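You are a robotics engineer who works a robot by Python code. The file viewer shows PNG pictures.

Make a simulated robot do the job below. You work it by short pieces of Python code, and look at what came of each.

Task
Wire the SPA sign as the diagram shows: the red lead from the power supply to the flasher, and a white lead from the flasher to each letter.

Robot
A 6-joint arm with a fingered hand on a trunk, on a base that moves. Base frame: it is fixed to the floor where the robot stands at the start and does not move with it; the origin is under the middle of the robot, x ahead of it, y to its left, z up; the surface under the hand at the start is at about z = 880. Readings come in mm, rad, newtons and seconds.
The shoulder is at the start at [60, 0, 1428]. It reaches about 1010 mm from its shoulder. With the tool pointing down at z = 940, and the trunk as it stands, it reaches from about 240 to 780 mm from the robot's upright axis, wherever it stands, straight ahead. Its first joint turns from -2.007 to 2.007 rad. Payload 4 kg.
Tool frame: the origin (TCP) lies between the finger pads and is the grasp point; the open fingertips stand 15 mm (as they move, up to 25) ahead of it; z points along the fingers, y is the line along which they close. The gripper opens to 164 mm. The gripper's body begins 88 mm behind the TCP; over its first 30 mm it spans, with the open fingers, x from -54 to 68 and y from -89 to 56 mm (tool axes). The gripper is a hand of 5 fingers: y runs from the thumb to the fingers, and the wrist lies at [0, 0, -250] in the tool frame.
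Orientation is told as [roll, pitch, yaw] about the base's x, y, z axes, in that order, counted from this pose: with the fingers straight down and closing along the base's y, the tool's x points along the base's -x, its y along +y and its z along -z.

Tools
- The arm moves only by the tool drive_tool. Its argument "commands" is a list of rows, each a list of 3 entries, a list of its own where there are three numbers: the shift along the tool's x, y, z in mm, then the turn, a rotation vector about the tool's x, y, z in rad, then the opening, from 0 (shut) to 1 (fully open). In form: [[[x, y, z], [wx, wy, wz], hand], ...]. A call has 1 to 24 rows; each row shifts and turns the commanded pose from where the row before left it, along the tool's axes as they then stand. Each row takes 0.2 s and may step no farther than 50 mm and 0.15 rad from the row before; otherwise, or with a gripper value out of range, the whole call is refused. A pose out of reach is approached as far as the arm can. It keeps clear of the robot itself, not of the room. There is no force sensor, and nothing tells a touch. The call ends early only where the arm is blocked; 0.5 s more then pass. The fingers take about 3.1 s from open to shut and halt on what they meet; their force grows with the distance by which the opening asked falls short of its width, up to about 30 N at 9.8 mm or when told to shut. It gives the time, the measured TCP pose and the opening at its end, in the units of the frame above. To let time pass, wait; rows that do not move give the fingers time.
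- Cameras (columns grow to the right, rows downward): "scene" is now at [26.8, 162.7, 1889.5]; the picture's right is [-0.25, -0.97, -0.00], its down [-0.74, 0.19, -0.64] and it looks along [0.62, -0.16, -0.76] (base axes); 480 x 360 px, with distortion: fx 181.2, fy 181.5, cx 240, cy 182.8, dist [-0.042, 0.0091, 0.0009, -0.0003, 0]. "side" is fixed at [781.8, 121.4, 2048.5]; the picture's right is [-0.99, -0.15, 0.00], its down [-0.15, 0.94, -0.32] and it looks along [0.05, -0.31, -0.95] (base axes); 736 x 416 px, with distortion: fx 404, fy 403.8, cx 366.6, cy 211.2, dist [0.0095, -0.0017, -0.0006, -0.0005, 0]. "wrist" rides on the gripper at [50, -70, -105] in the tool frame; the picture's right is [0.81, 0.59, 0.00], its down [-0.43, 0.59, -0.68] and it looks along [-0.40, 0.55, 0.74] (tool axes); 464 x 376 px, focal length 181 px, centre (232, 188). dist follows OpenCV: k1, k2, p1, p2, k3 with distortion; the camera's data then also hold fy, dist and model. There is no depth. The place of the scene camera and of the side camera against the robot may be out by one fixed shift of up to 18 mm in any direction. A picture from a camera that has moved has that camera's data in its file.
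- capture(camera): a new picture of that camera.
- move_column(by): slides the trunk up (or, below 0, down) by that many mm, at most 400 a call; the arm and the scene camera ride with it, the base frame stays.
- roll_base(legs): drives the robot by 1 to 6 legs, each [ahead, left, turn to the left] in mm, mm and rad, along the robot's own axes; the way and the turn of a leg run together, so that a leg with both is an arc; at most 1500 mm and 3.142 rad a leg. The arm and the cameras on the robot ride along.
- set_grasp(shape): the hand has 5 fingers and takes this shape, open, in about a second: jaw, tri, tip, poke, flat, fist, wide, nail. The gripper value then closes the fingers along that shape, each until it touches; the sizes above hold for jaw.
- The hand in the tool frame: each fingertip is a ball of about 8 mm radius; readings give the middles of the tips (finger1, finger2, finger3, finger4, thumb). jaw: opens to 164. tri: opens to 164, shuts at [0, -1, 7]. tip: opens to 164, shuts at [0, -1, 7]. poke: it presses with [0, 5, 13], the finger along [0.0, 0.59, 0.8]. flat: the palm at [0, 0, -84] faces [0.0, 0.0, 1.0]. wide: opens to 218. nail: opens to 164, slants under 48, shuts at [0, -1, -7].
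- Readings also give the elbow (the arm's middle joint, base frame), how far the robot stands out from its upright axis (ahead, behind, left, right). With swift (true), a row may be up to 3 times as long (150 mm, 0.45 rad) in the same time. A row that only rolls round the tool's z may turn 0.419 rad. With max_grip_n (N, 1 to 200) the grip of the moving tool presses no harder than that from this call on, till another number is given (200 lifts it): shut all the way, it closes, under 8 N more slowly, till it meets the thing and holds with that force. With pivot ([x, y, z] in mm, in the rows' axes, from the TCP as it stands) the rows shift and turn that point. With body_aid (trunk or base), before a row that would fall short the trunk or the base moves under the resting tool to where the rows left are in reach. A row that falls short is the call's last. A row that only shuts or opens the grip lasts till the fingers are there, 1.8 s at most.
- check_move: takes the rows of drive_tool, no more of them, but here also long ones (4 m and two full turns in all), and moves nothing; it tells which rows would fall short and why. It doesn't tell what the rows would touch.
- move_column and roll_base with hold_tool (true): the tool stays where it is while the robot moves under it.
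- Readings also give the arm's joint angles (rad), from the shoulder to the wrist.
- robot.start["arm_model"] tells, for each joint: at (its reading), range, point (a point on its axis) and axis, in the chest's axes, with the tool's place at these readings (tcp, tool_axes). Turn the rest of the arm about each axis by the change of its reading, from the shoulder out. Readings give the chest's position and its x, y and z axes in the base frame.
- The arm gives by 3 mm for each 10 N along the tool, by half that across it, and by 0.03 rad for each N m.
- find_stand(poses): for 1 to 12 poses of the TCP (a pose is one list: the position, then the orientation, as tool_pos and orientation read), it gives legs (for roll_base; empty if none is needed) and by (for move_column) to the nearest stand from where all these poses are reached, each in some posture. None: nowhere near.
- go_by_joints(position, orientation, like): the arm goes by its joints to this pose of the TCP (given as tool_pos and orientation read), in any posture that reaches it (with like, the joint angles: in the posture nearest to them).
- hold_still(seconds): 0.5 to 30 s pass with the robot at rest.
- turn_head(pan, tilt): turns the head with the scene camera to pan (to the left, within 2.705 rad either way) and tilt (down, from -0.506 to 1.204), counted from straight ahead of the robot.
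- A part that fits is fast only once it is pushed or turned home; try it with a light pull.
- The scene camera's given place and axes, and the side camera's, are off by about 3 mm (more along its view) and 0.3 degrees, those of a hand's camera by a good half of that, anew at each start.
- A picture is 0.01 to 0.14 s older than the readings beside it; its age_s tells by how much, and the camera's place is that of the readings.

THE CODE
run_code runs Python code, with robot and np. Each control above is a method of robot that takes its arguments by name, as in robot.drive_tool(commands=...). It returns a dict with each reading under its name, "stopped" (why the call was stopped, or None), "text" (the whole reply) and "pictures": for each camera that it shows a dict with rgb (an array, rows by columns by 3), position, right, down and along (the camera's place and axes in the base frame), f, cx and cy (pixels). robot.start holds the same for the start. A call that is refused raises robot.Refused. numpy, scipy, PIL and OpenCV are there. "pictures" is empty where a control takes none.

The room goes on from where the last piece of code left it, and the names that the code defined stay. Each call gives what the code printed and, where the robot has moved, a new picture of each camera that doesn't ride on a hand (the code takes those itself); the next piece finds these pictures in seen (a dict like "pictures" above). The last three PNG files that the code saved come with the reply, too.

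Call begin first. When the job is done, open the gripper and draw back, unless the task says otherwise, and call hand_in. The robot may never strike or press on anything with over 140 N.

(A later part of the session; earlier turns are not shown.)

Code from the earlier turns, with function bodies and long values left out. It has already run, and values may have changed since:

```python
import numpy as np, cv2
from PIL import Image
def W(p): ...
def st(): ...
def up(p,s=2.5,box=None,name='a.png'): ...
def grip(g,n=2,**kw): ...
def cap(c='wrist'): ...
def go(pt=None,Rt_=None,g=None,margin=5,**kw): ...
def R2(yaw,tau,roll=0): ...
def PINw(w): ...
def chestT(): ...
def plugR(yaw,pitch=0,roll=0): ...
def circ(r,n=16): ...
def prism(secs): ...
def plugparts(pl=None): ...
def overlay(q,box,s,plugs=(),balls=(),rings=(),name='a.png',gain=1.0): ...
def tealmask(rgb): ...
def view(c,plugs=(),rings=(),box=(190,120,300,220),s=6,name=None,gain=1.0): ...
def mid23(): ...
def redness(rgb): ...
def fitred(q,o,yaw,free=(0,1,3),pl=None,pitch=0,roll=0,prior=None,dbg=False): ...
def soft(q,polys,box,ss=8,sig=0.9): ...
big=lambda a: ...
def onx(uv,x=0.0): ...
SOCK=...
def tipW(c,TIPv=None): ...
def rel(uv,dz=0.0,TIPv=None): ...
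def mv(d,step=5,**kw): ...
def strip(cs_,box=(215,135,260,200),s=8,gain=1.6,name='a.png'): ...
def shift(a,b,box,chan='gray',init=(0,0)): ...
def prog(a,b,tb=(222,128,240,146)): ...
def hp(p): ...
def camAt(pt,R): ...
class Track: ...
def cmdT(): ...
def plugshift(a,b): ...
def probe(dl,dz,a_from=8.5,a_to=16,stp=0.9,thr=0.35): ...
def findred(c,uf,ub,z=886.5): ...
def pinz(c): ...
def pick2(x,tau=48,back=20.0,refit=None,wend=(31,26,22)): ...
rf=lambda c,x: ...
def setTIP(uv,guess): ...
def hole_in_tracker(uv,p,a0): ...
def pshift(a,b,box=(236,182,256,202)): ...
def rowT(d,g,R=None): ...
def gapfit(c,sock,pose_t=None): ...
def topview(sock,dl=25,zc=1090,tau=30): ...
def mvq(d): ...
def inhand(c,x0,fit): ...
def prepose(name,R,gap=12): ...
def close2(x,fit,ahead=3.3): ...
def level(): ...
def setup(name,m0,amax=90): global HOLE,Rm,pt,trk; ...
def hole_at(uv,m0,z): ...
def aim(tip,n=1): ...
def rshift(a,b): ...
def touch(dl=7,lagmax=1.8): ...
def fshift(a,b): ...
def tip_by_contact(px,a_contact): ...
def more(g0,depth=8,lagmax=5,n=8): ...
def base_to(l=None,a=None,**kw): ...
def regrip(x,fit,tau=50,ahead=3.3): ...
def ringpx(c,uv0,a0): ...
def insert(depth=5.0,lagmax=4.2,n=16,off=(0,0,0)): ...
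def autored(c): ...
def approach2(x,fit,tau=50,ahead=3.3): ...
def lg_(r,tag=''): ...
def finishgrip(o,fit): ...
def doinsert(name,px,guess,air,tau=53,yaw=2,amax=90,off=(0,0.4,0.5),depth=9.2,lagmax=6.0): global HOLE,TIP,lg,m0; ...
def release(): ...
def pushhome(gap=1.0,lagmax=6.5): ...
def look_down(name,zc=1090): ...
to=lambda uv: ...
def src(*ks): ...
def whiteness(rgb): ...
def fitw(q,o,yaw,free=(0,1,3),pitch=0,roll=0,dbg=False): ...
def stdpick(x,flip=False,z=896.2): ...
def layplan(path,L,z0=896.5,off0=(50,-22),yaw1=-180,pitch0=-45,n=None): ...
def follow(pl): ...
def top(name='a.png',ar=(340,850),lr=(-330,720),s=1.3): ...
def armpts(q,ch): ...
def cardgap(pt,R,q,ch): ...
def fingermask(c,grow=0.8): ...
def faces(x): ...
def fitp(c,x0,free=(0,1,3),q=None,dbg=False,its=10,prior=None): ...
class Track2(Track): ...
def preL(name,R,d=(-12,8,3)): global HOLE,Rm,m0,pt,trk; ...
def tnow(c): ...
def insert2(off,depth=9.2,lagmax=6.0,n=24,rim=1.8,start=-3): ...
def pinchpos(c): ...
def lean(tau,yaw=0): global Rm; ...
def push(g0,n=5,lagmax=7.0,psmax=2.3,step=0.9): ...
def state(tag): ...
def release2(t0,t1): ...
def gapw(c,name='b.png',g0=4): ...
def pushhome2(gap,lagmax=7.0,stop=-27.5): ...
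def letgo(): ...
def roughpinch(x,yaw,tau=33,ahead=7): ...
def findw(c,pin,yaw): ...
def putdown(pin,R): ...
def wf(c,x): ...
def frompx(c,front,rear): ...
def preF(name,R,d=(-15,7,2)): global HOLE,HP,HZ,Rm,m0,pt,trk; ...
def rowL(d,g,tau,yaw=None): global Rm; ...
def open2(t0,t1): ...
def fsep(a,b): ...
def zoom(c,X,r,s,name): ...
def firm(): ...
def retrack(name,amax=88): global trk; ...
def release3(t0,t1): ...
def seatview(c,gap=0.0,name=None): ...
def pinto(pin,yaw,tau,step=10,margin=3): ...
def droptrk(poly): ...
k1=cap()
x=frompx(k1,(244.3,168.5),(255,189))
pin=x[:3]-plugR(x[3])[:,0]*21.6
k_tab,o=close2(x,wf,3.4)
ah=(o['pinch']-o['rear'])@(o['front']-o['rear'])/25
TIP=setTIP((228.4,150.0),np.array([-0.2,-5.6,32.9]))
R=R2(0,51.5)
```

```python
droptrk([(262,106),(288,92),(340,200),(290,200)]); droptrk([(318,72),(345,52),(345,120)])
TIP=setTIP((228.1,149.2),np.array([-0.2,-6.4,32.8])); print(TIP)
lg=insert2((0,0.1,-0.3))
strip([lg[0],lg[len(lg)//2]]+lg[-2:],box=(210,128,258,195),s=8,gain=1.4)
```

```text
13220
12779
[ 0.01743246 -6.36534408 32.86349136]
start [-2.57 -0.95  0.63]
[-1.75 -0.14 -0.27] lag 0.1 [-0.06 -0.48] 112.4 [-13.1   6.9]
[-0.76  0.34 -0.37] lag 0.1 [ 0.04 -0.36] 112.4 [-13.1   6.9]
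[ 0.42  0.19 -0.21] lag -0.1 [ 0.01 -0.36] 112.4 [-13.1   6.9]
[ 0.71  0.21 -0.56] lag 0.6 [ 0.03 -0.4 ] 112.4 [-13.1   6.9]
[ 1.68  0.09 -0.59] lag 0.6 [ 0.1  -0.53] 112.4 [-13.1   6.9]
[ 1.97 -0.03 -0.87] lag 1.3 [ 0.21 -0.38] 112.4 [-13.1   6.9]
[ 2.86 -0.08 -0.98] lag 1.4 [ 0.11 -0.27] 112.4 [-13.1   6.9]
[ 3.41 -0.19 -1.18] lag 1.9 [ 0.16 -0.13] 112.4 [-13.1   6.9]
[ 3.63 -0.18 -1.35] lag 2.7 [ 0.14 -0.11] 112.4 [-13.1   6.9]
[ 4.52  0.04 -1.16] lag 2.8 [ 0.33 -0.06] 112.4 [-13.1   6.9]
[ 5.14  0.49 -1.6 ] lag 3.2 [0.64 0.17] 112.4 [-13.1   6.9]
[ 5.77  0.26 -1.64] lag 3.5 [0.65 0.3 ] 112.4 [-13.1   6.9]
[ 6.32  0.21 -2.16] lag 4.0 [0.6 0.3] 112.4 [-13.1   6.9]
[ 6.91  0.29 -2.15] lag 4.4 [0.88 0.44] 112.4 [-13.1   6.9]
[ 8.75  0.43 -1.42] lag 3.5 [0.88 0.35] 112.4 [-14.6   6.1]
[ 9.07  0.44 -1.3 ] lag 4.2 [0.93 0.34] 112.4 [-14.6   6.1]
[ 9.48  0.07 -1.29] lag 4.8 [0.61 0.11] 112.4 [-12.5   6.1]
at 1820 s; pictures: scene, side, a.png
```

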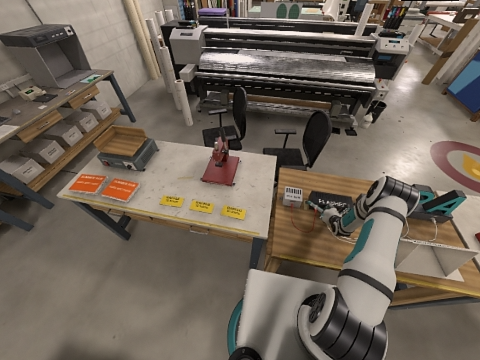

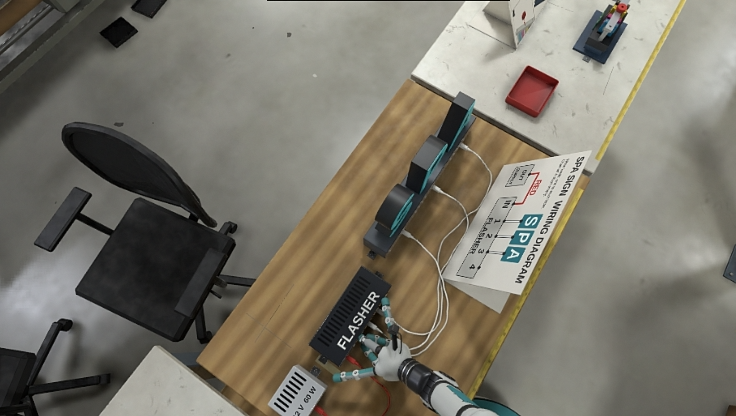

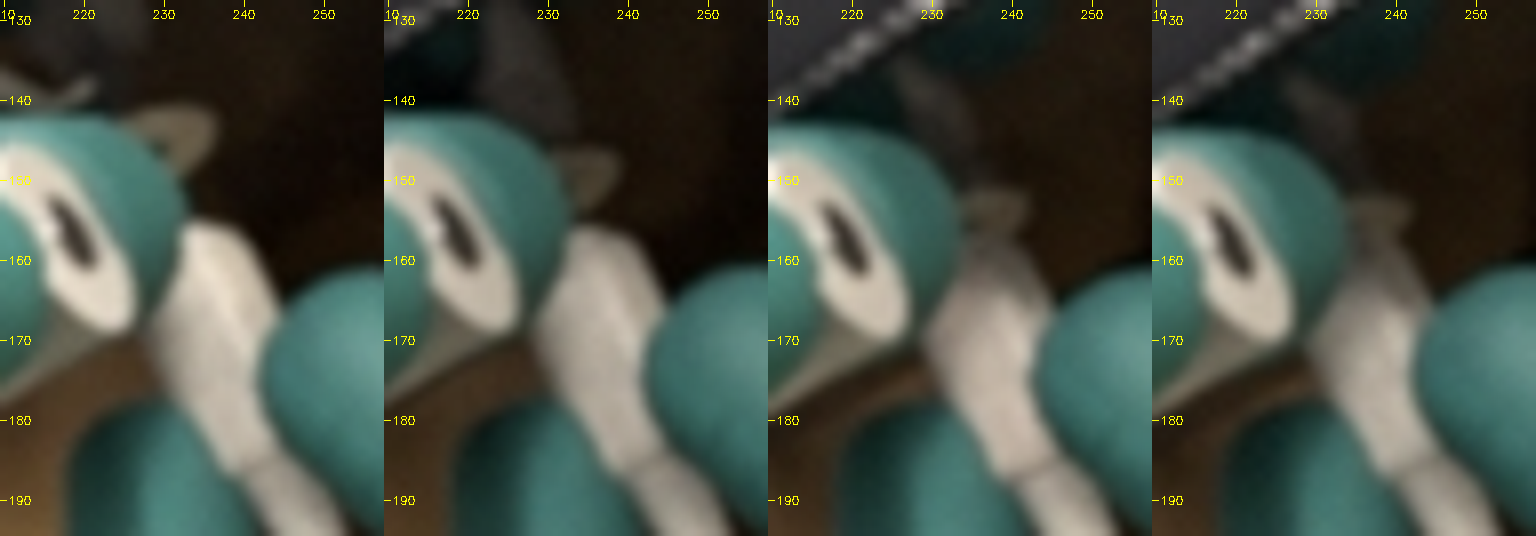

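```python
rl=release3(51.5,51.5); strip(rl,box=(210,128,262,200),s=7,gain=1.4,name='c.png')
if len(rl)==4:
    HOLE=(HZ+HP)/2; ph=pushhome2(1.0,lagmax=6.8); lv=letgo(); Image.fromarray(np.hstack([seatview(c_) for c_ in (rl[3],lv[0],lv[1])])).save('a.png')
```

```text
unload pinch [-21.8  -0.3   1.6] lag [ 2.8 -0.2  1.2] sep 21.5 y 10.6 T -13.2 f1 112
1N pinch [-20.4   0.2   1.5] lag [ 2.2 -0.5  0.2] sep 23.3 y 11.0 T -13.3 f1 110
px wider 1.23
open pinch [-34.8   0.8   2.6] lag [ 1.3 -1.3  0.8] sep 28.7 y 19.8 T -24.5 f1 113
card [224.7 226.7 229.7]
pinch [-34.7   0.7  -0.9] [[113.4, -37.0, -10.6], [9.6, 15.0, 6.9], [-10.4, 14.5, 7.5], [-113.5, -37.3, -11.6], [-0.3, -15.7, 5.8]]
[-34.3   0.4  -0. ] lag 2.6 [ 9.5 -9.6] [12.3 12.8] 113.4 [-15.7   5.8]
[-33.2   0.5   0. ] lag 3.0 [ 9.5 -9.6] [12.3 12.8] 113.4 [-15.7   5.8]
[-32.5   0.8  -0.3] lag 3.8 [ 9.4 -9.6] [14.4 12.8] 113.4 [-15.7   5.8]
[-31.6   0.9  -1.2] lag 4.4 [ 9.4 -9.2] [14.4 13.8] 113.4 [-15.7   5.8]
[-30.6   0.8  -1.2] lag 4.9 [ 9.3 -8.3] [13.1 13.3] 113.4 [-15.7   5.8]
[-30.2   0.7  -2. ] lag 6.0 [ 9.5 -8.5] [12.4 13.3] 113.4 [-15.7   5.8]
[-30.    0.7  -2. ] lag 7.3 [ 9.5 -8.5] [12.4 13.3] 113.4 [-15.7   5.8]
1N pinch [-30.2   0.8  -1.5] lag [ 3.6 -0.3  1.7] sep 19.7 y 12.5 T -14.0 f1 105
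open pinch [-35.4   0.6  -0.2] lag [1.2 0.  1.1] sep 25.9 y 17.7 T -21.6 f1 108
at 1851 s; pictures: scene, side, c.png, a.png
```

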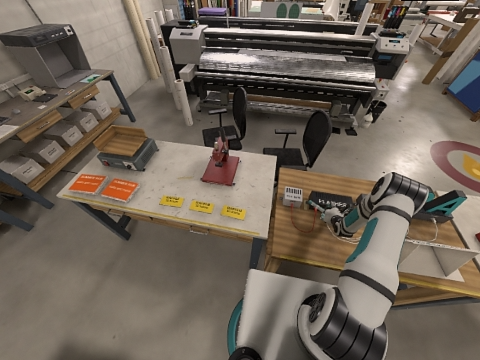

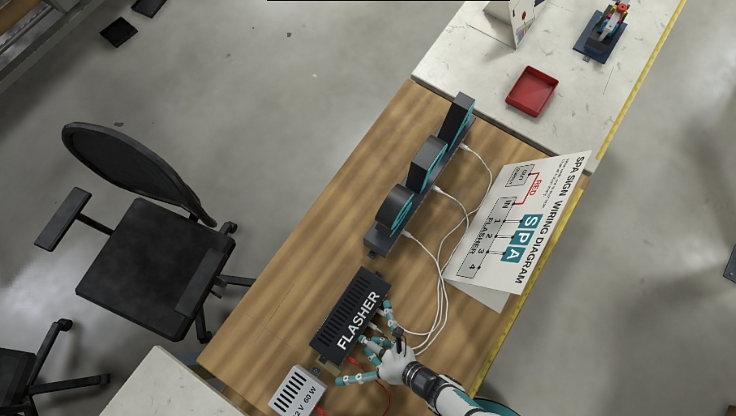

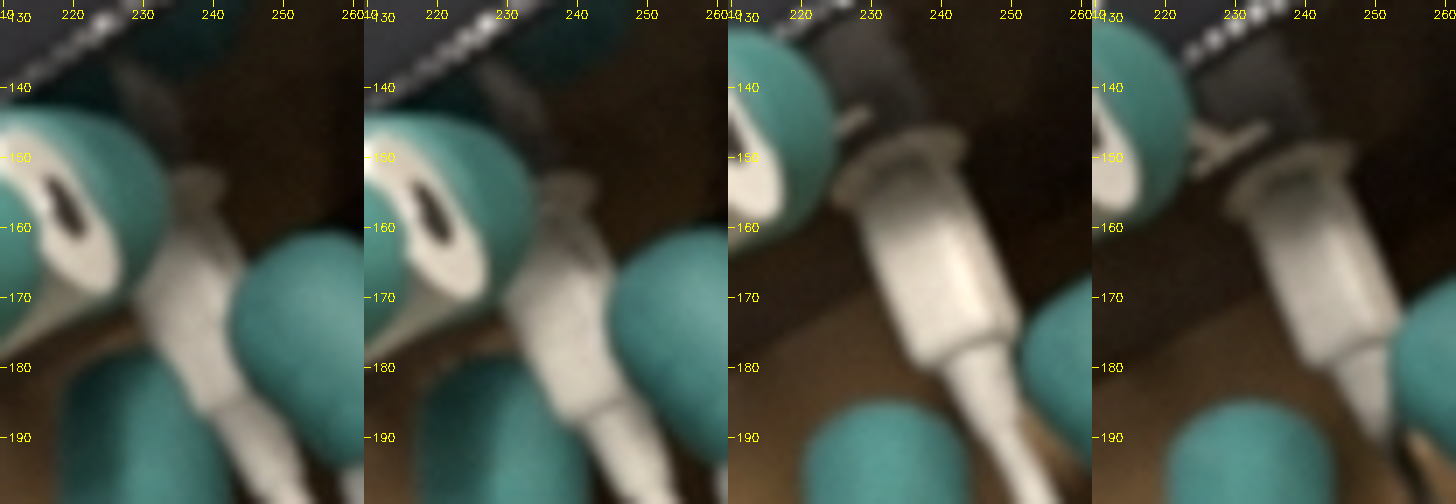

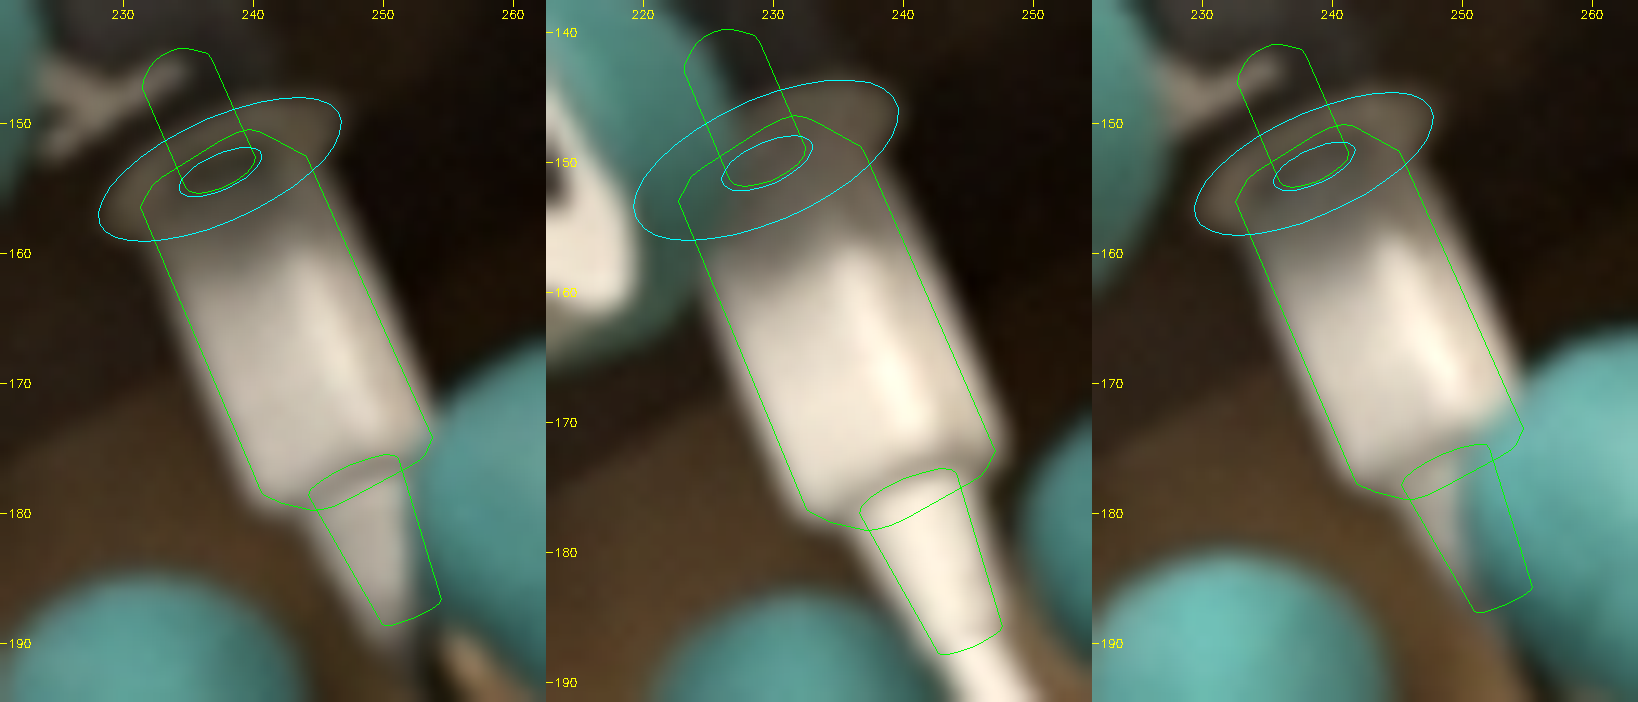

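```python
mv([-5,0,40],step=15)
st()
go([620,450,1200],R2(0,40),40/164)
st()
```

```text
t 1851.6 TCP(table) [649.9 439.5 991.4] rpy(table,deg) [-51.2   0.1  89.8] w 28.9 q [0.449, 1.129, 0.0, 1.852, 2.625, 0.752, 0.101]
t 1853.3 TCP(table) [ 620.2  450.6 1199.4] rpy(table,deg) [-40.    0.3  89.7] w 40.9 q [0.419, 0.485, 0.0, 2.122, 2.002, 0.286, 0.796]
at 1853 s; pictures: scene, side
```

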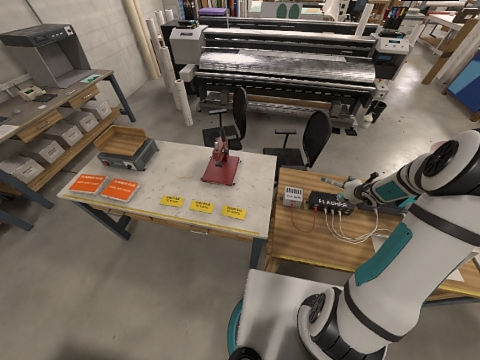

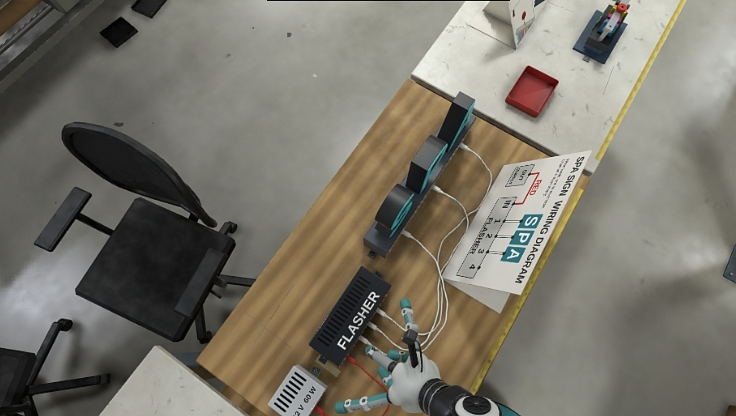

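```python
from PIL import Image
im=Image.fromarray(seen['side']['rgb'])
c=im.crop((430,130,610,320)).resize((1080,1140),Image.LANCZOS).rotate(112,expand=True,resample=Image.BICUBIC)
c.save('diag.png')
p=cap('wrist')
print(type(p))
Image.fromarray(p['rgb']).resize((1392,1128),Image.LANCZOS).save('w.png')
top('a.png')
```

```text
<class 'dict'>
at 1853 s; pictures: diag.png, w.png, a.png
```

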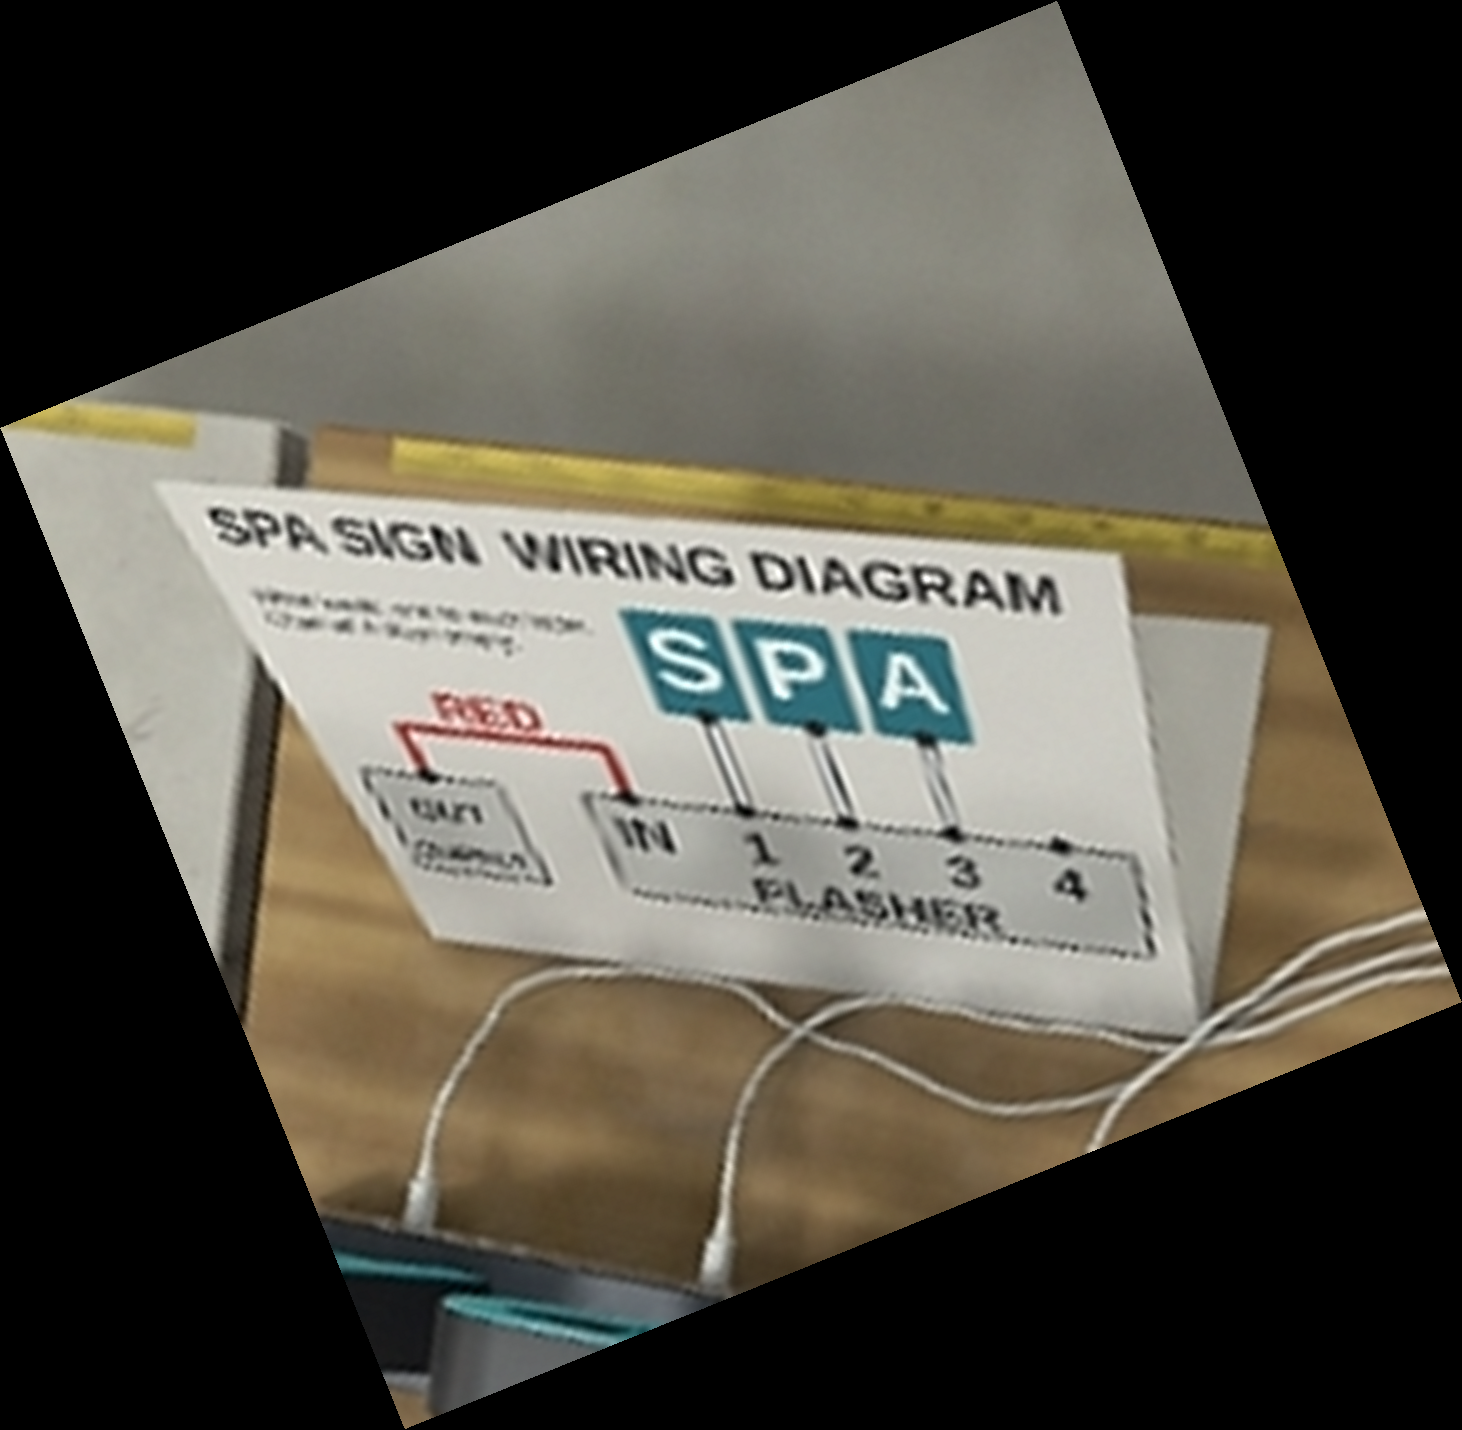

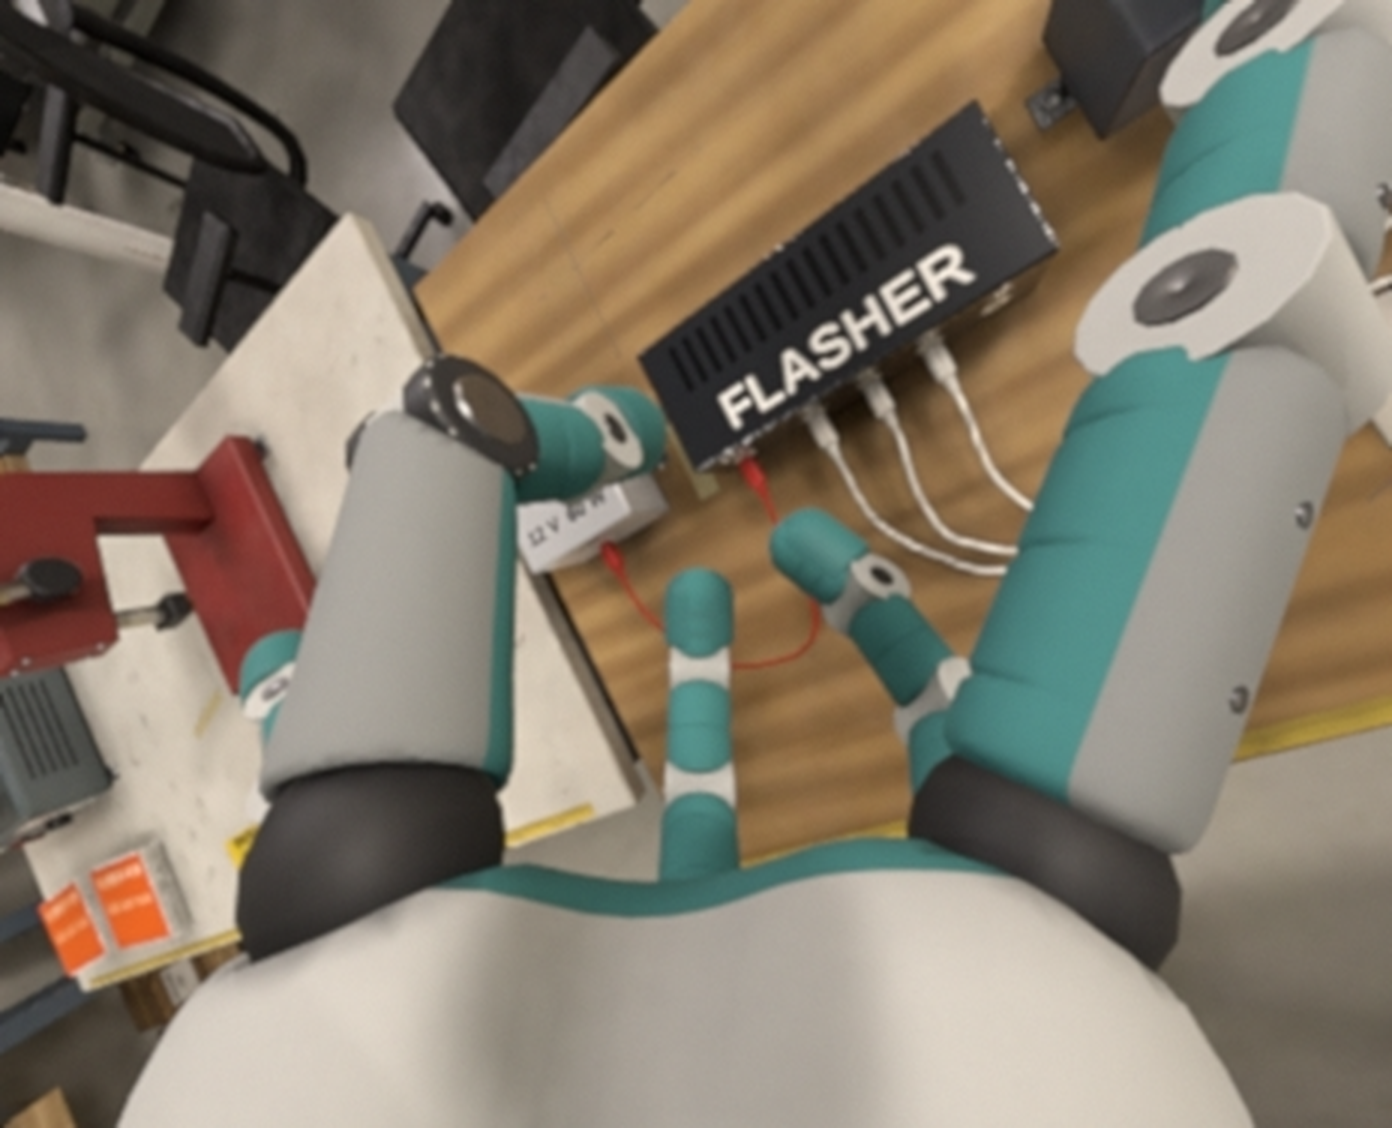

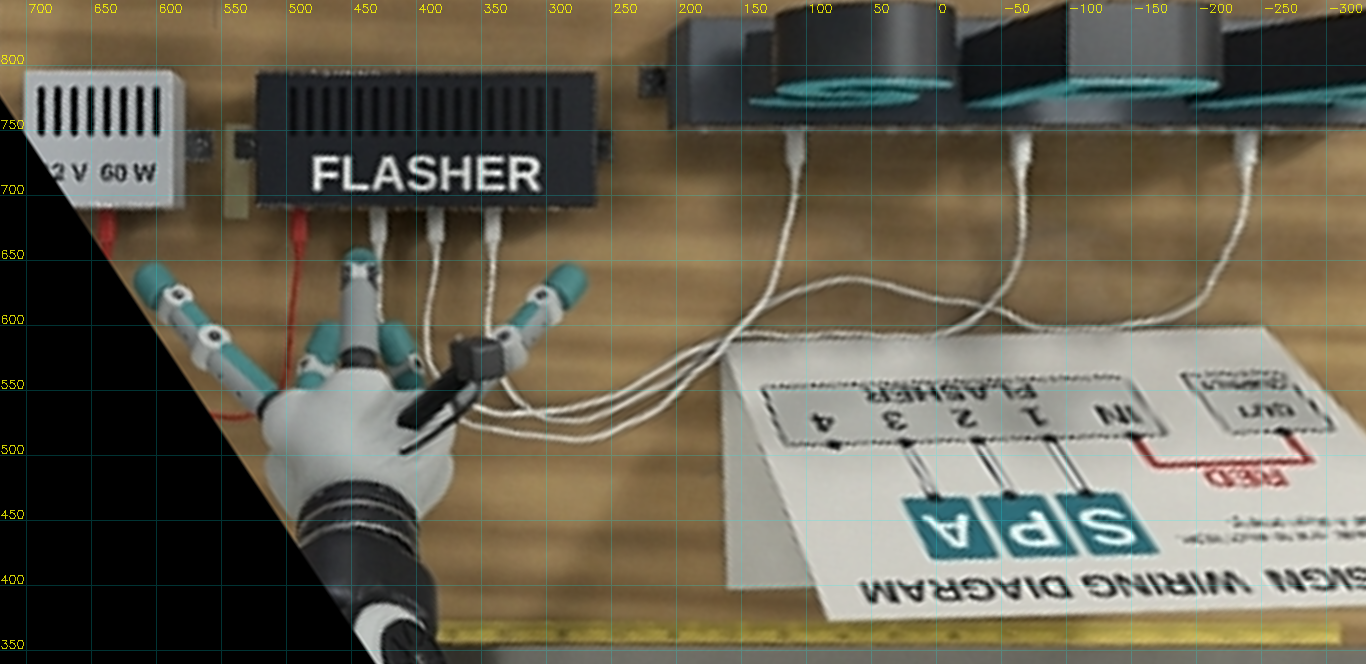

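```python
go([520,470,1300],R2(0,40),40/164)
grip(1.0,3)
st()
r=robot.hold_still(seconds=4)
st()
seen['side']=cap('side'); seen['scene']=cap('scene')
top('a.png')
p=cap('wrist')
Image.fromarray(p['rgb']).resize((1392,1128),Image.LANCZOS).save('w.png')
s0=robot.start['pictures']['side']['rgb']; s1=seen['side']['rgb']
Image.fromarray(np.vstack([s0,s1])).resize((1472,1664),Image.LANCZOS).save('cmp.png')
```

```text
t 1858.2 TCP(table) [ 520.1  471.1 1298.7] rpy(table,deg) [-40.2   0.1  89.7] w 163.6 q [0.485, 0.037, 0.0, 2.412, 1.408, 0.305, 1.36]
t 1858.2 TCP(table) [ 520.1  471.1 1298.7] rpy(table,deg) [-40.2   0.1  89.7] w 163.6 q [0.485, 0.037, 0.0, 2.412, 1.408, 0.305, 1.36]
at 1862 s; pictures: scene, side, a.png, w.png, cmp.png
```

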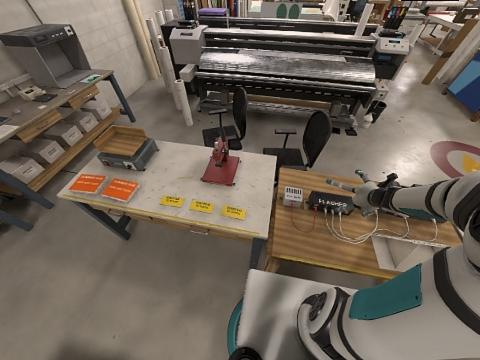

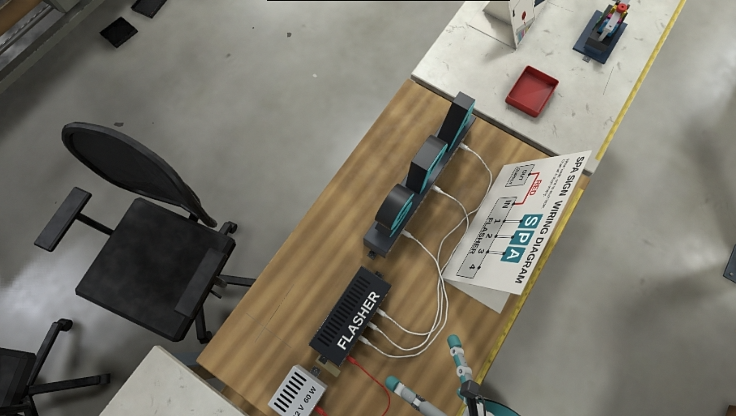

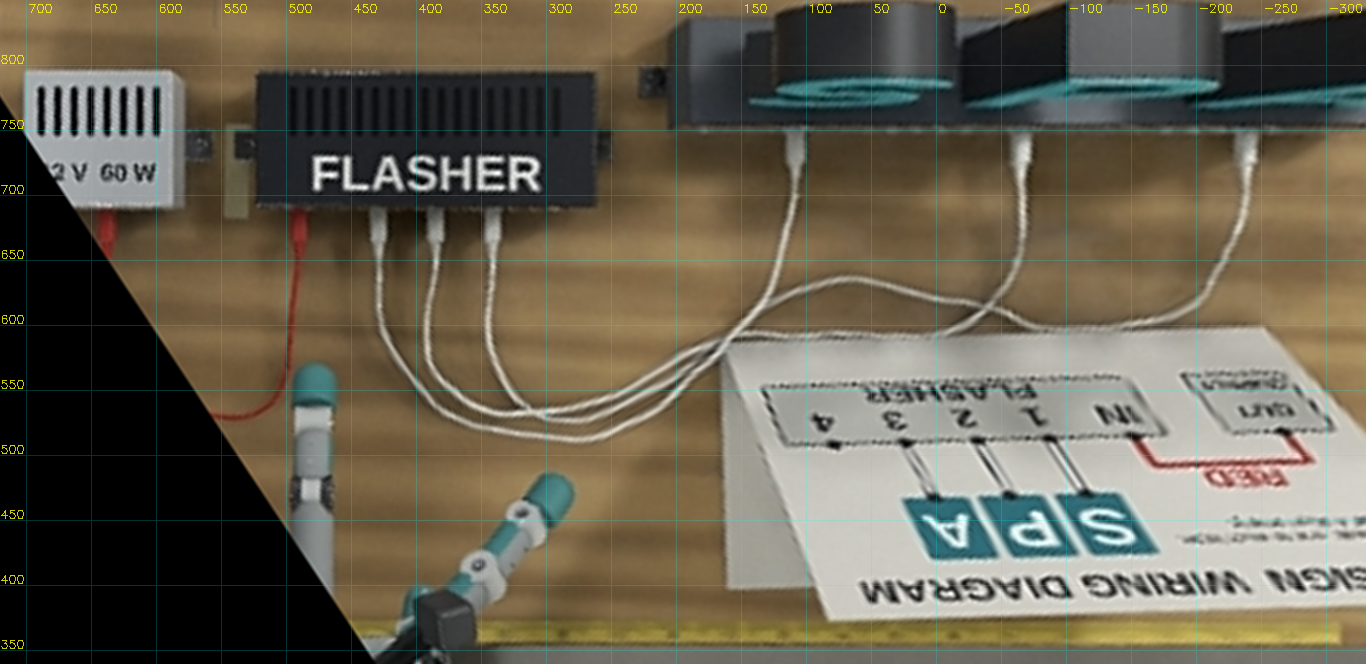

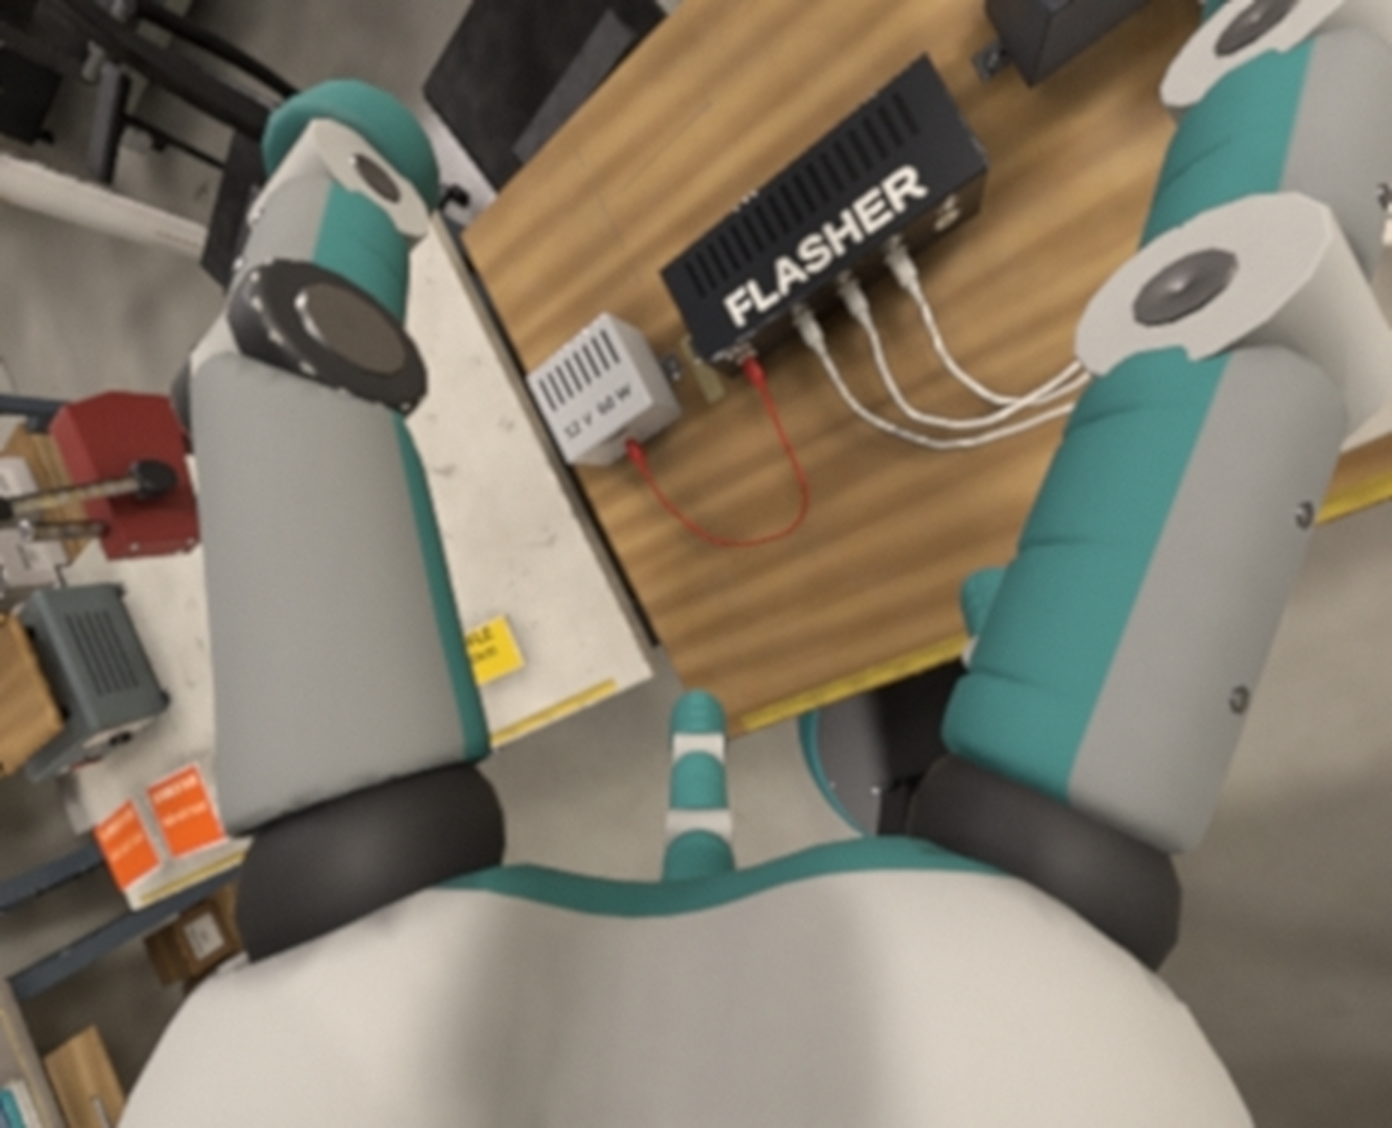

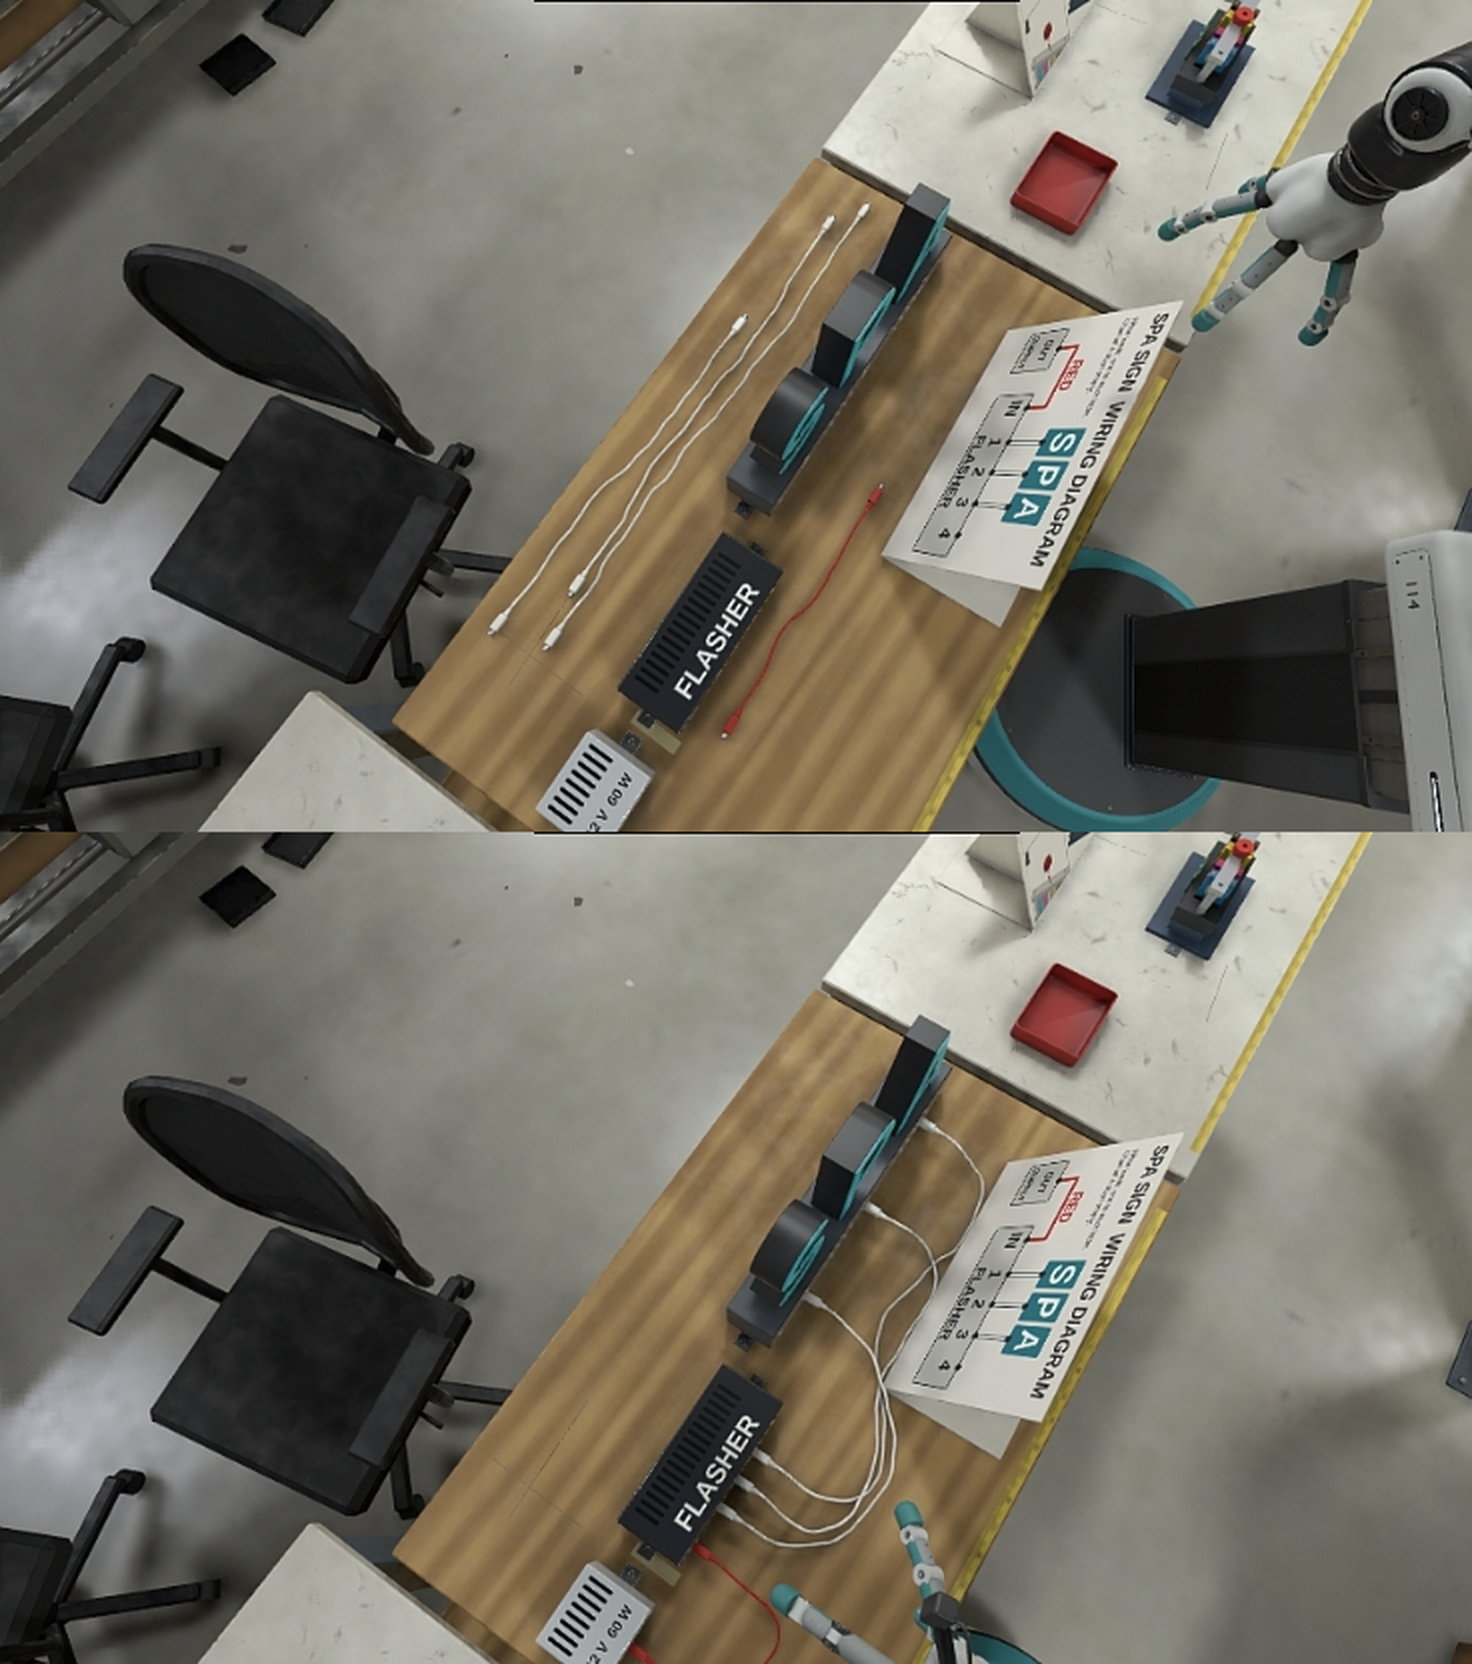

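```python
ims=[cap('side') for i in range(6)]
pp=dict(ims[0]); pp['rgb']=np.mean([i['rgb'].astype(float) for i in ims],0).astype(np.uint8)
import cv2
C=np.array(pp['position'],float); Rc=np.array([pp['right'],pp['down'],pp['along']],float)
K=np.array([[404,0,366.6],[0,403.8,211.2],[0,0,1]]); D=np.array([0.0095,-0.0017,-0.0006,-0.0005,0])
tiles=[]
for k in ['OUT','IN','1','2','3','S','P','A']:
    key=k if k in SOCK else int(k)
    s=np.array(SOCK[key],float)
    aa=np.arange(25,-65,-0.15); ll=np.arange(12,-32,-0.25)
    aa=np.arange(25,-65,-0.25)
    A_,L_=np.meshgrid(aa,ll,indexing='ij')
    o=np.array(W([s[0],s[1],916.6])); ea=np.array(W([s[0]+1,s[1],916.6]))-o; el=np.array(W([s[0],s[1]+1,916.6]))-o
    P=o+A_[...,None]*ea+L_[...,None]*el
    Xc=(P.reshape(-1,3)-C)@Rc.T
    uv,_=cv2.projectPoints(Xc,np.zeros(3),np.zeros(3),K,D)
    uv=uv.reshape(A_.shape+(2,)).astype(np.float32)
    t=cv2.remap(pp['rgb'],uv[...,0],uv[...,1],cv2.INTER_CUBIC)
    t=np.ascontiguousarray(t)
    for a in (0,-10,-20,-30,-40):
        y=int((25-a)/0.25); cv2.line(t,(0,y),(25,y),(0,255,255),1)
    cv2.putText(t,k,(5,20),0,0.7,(255,255,0),2)
    tiles.append(t)
Image.fromarray(np.hstack(tiles)).save('plugs.png')
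```

```text
at 1862 s; pictures: plugs.png
```

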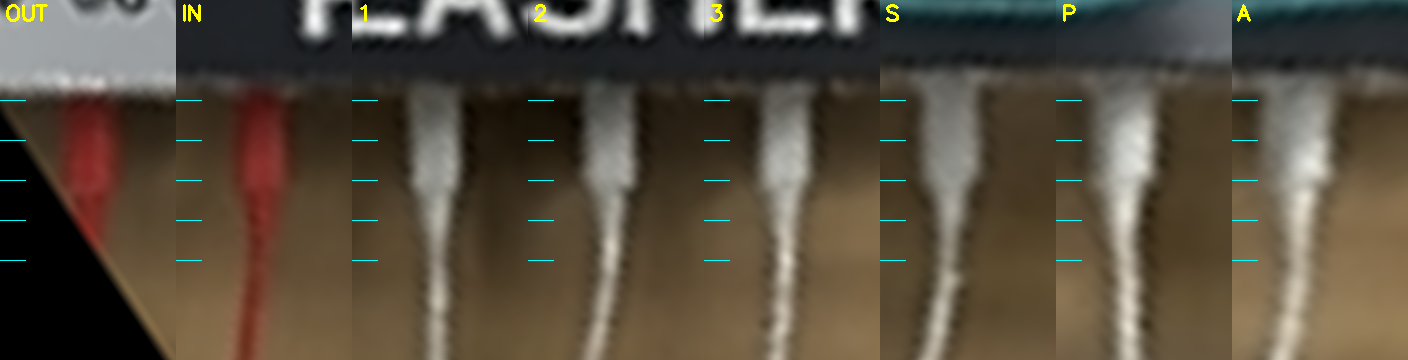

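Request:
hand_in()

```text
Handed in.
```

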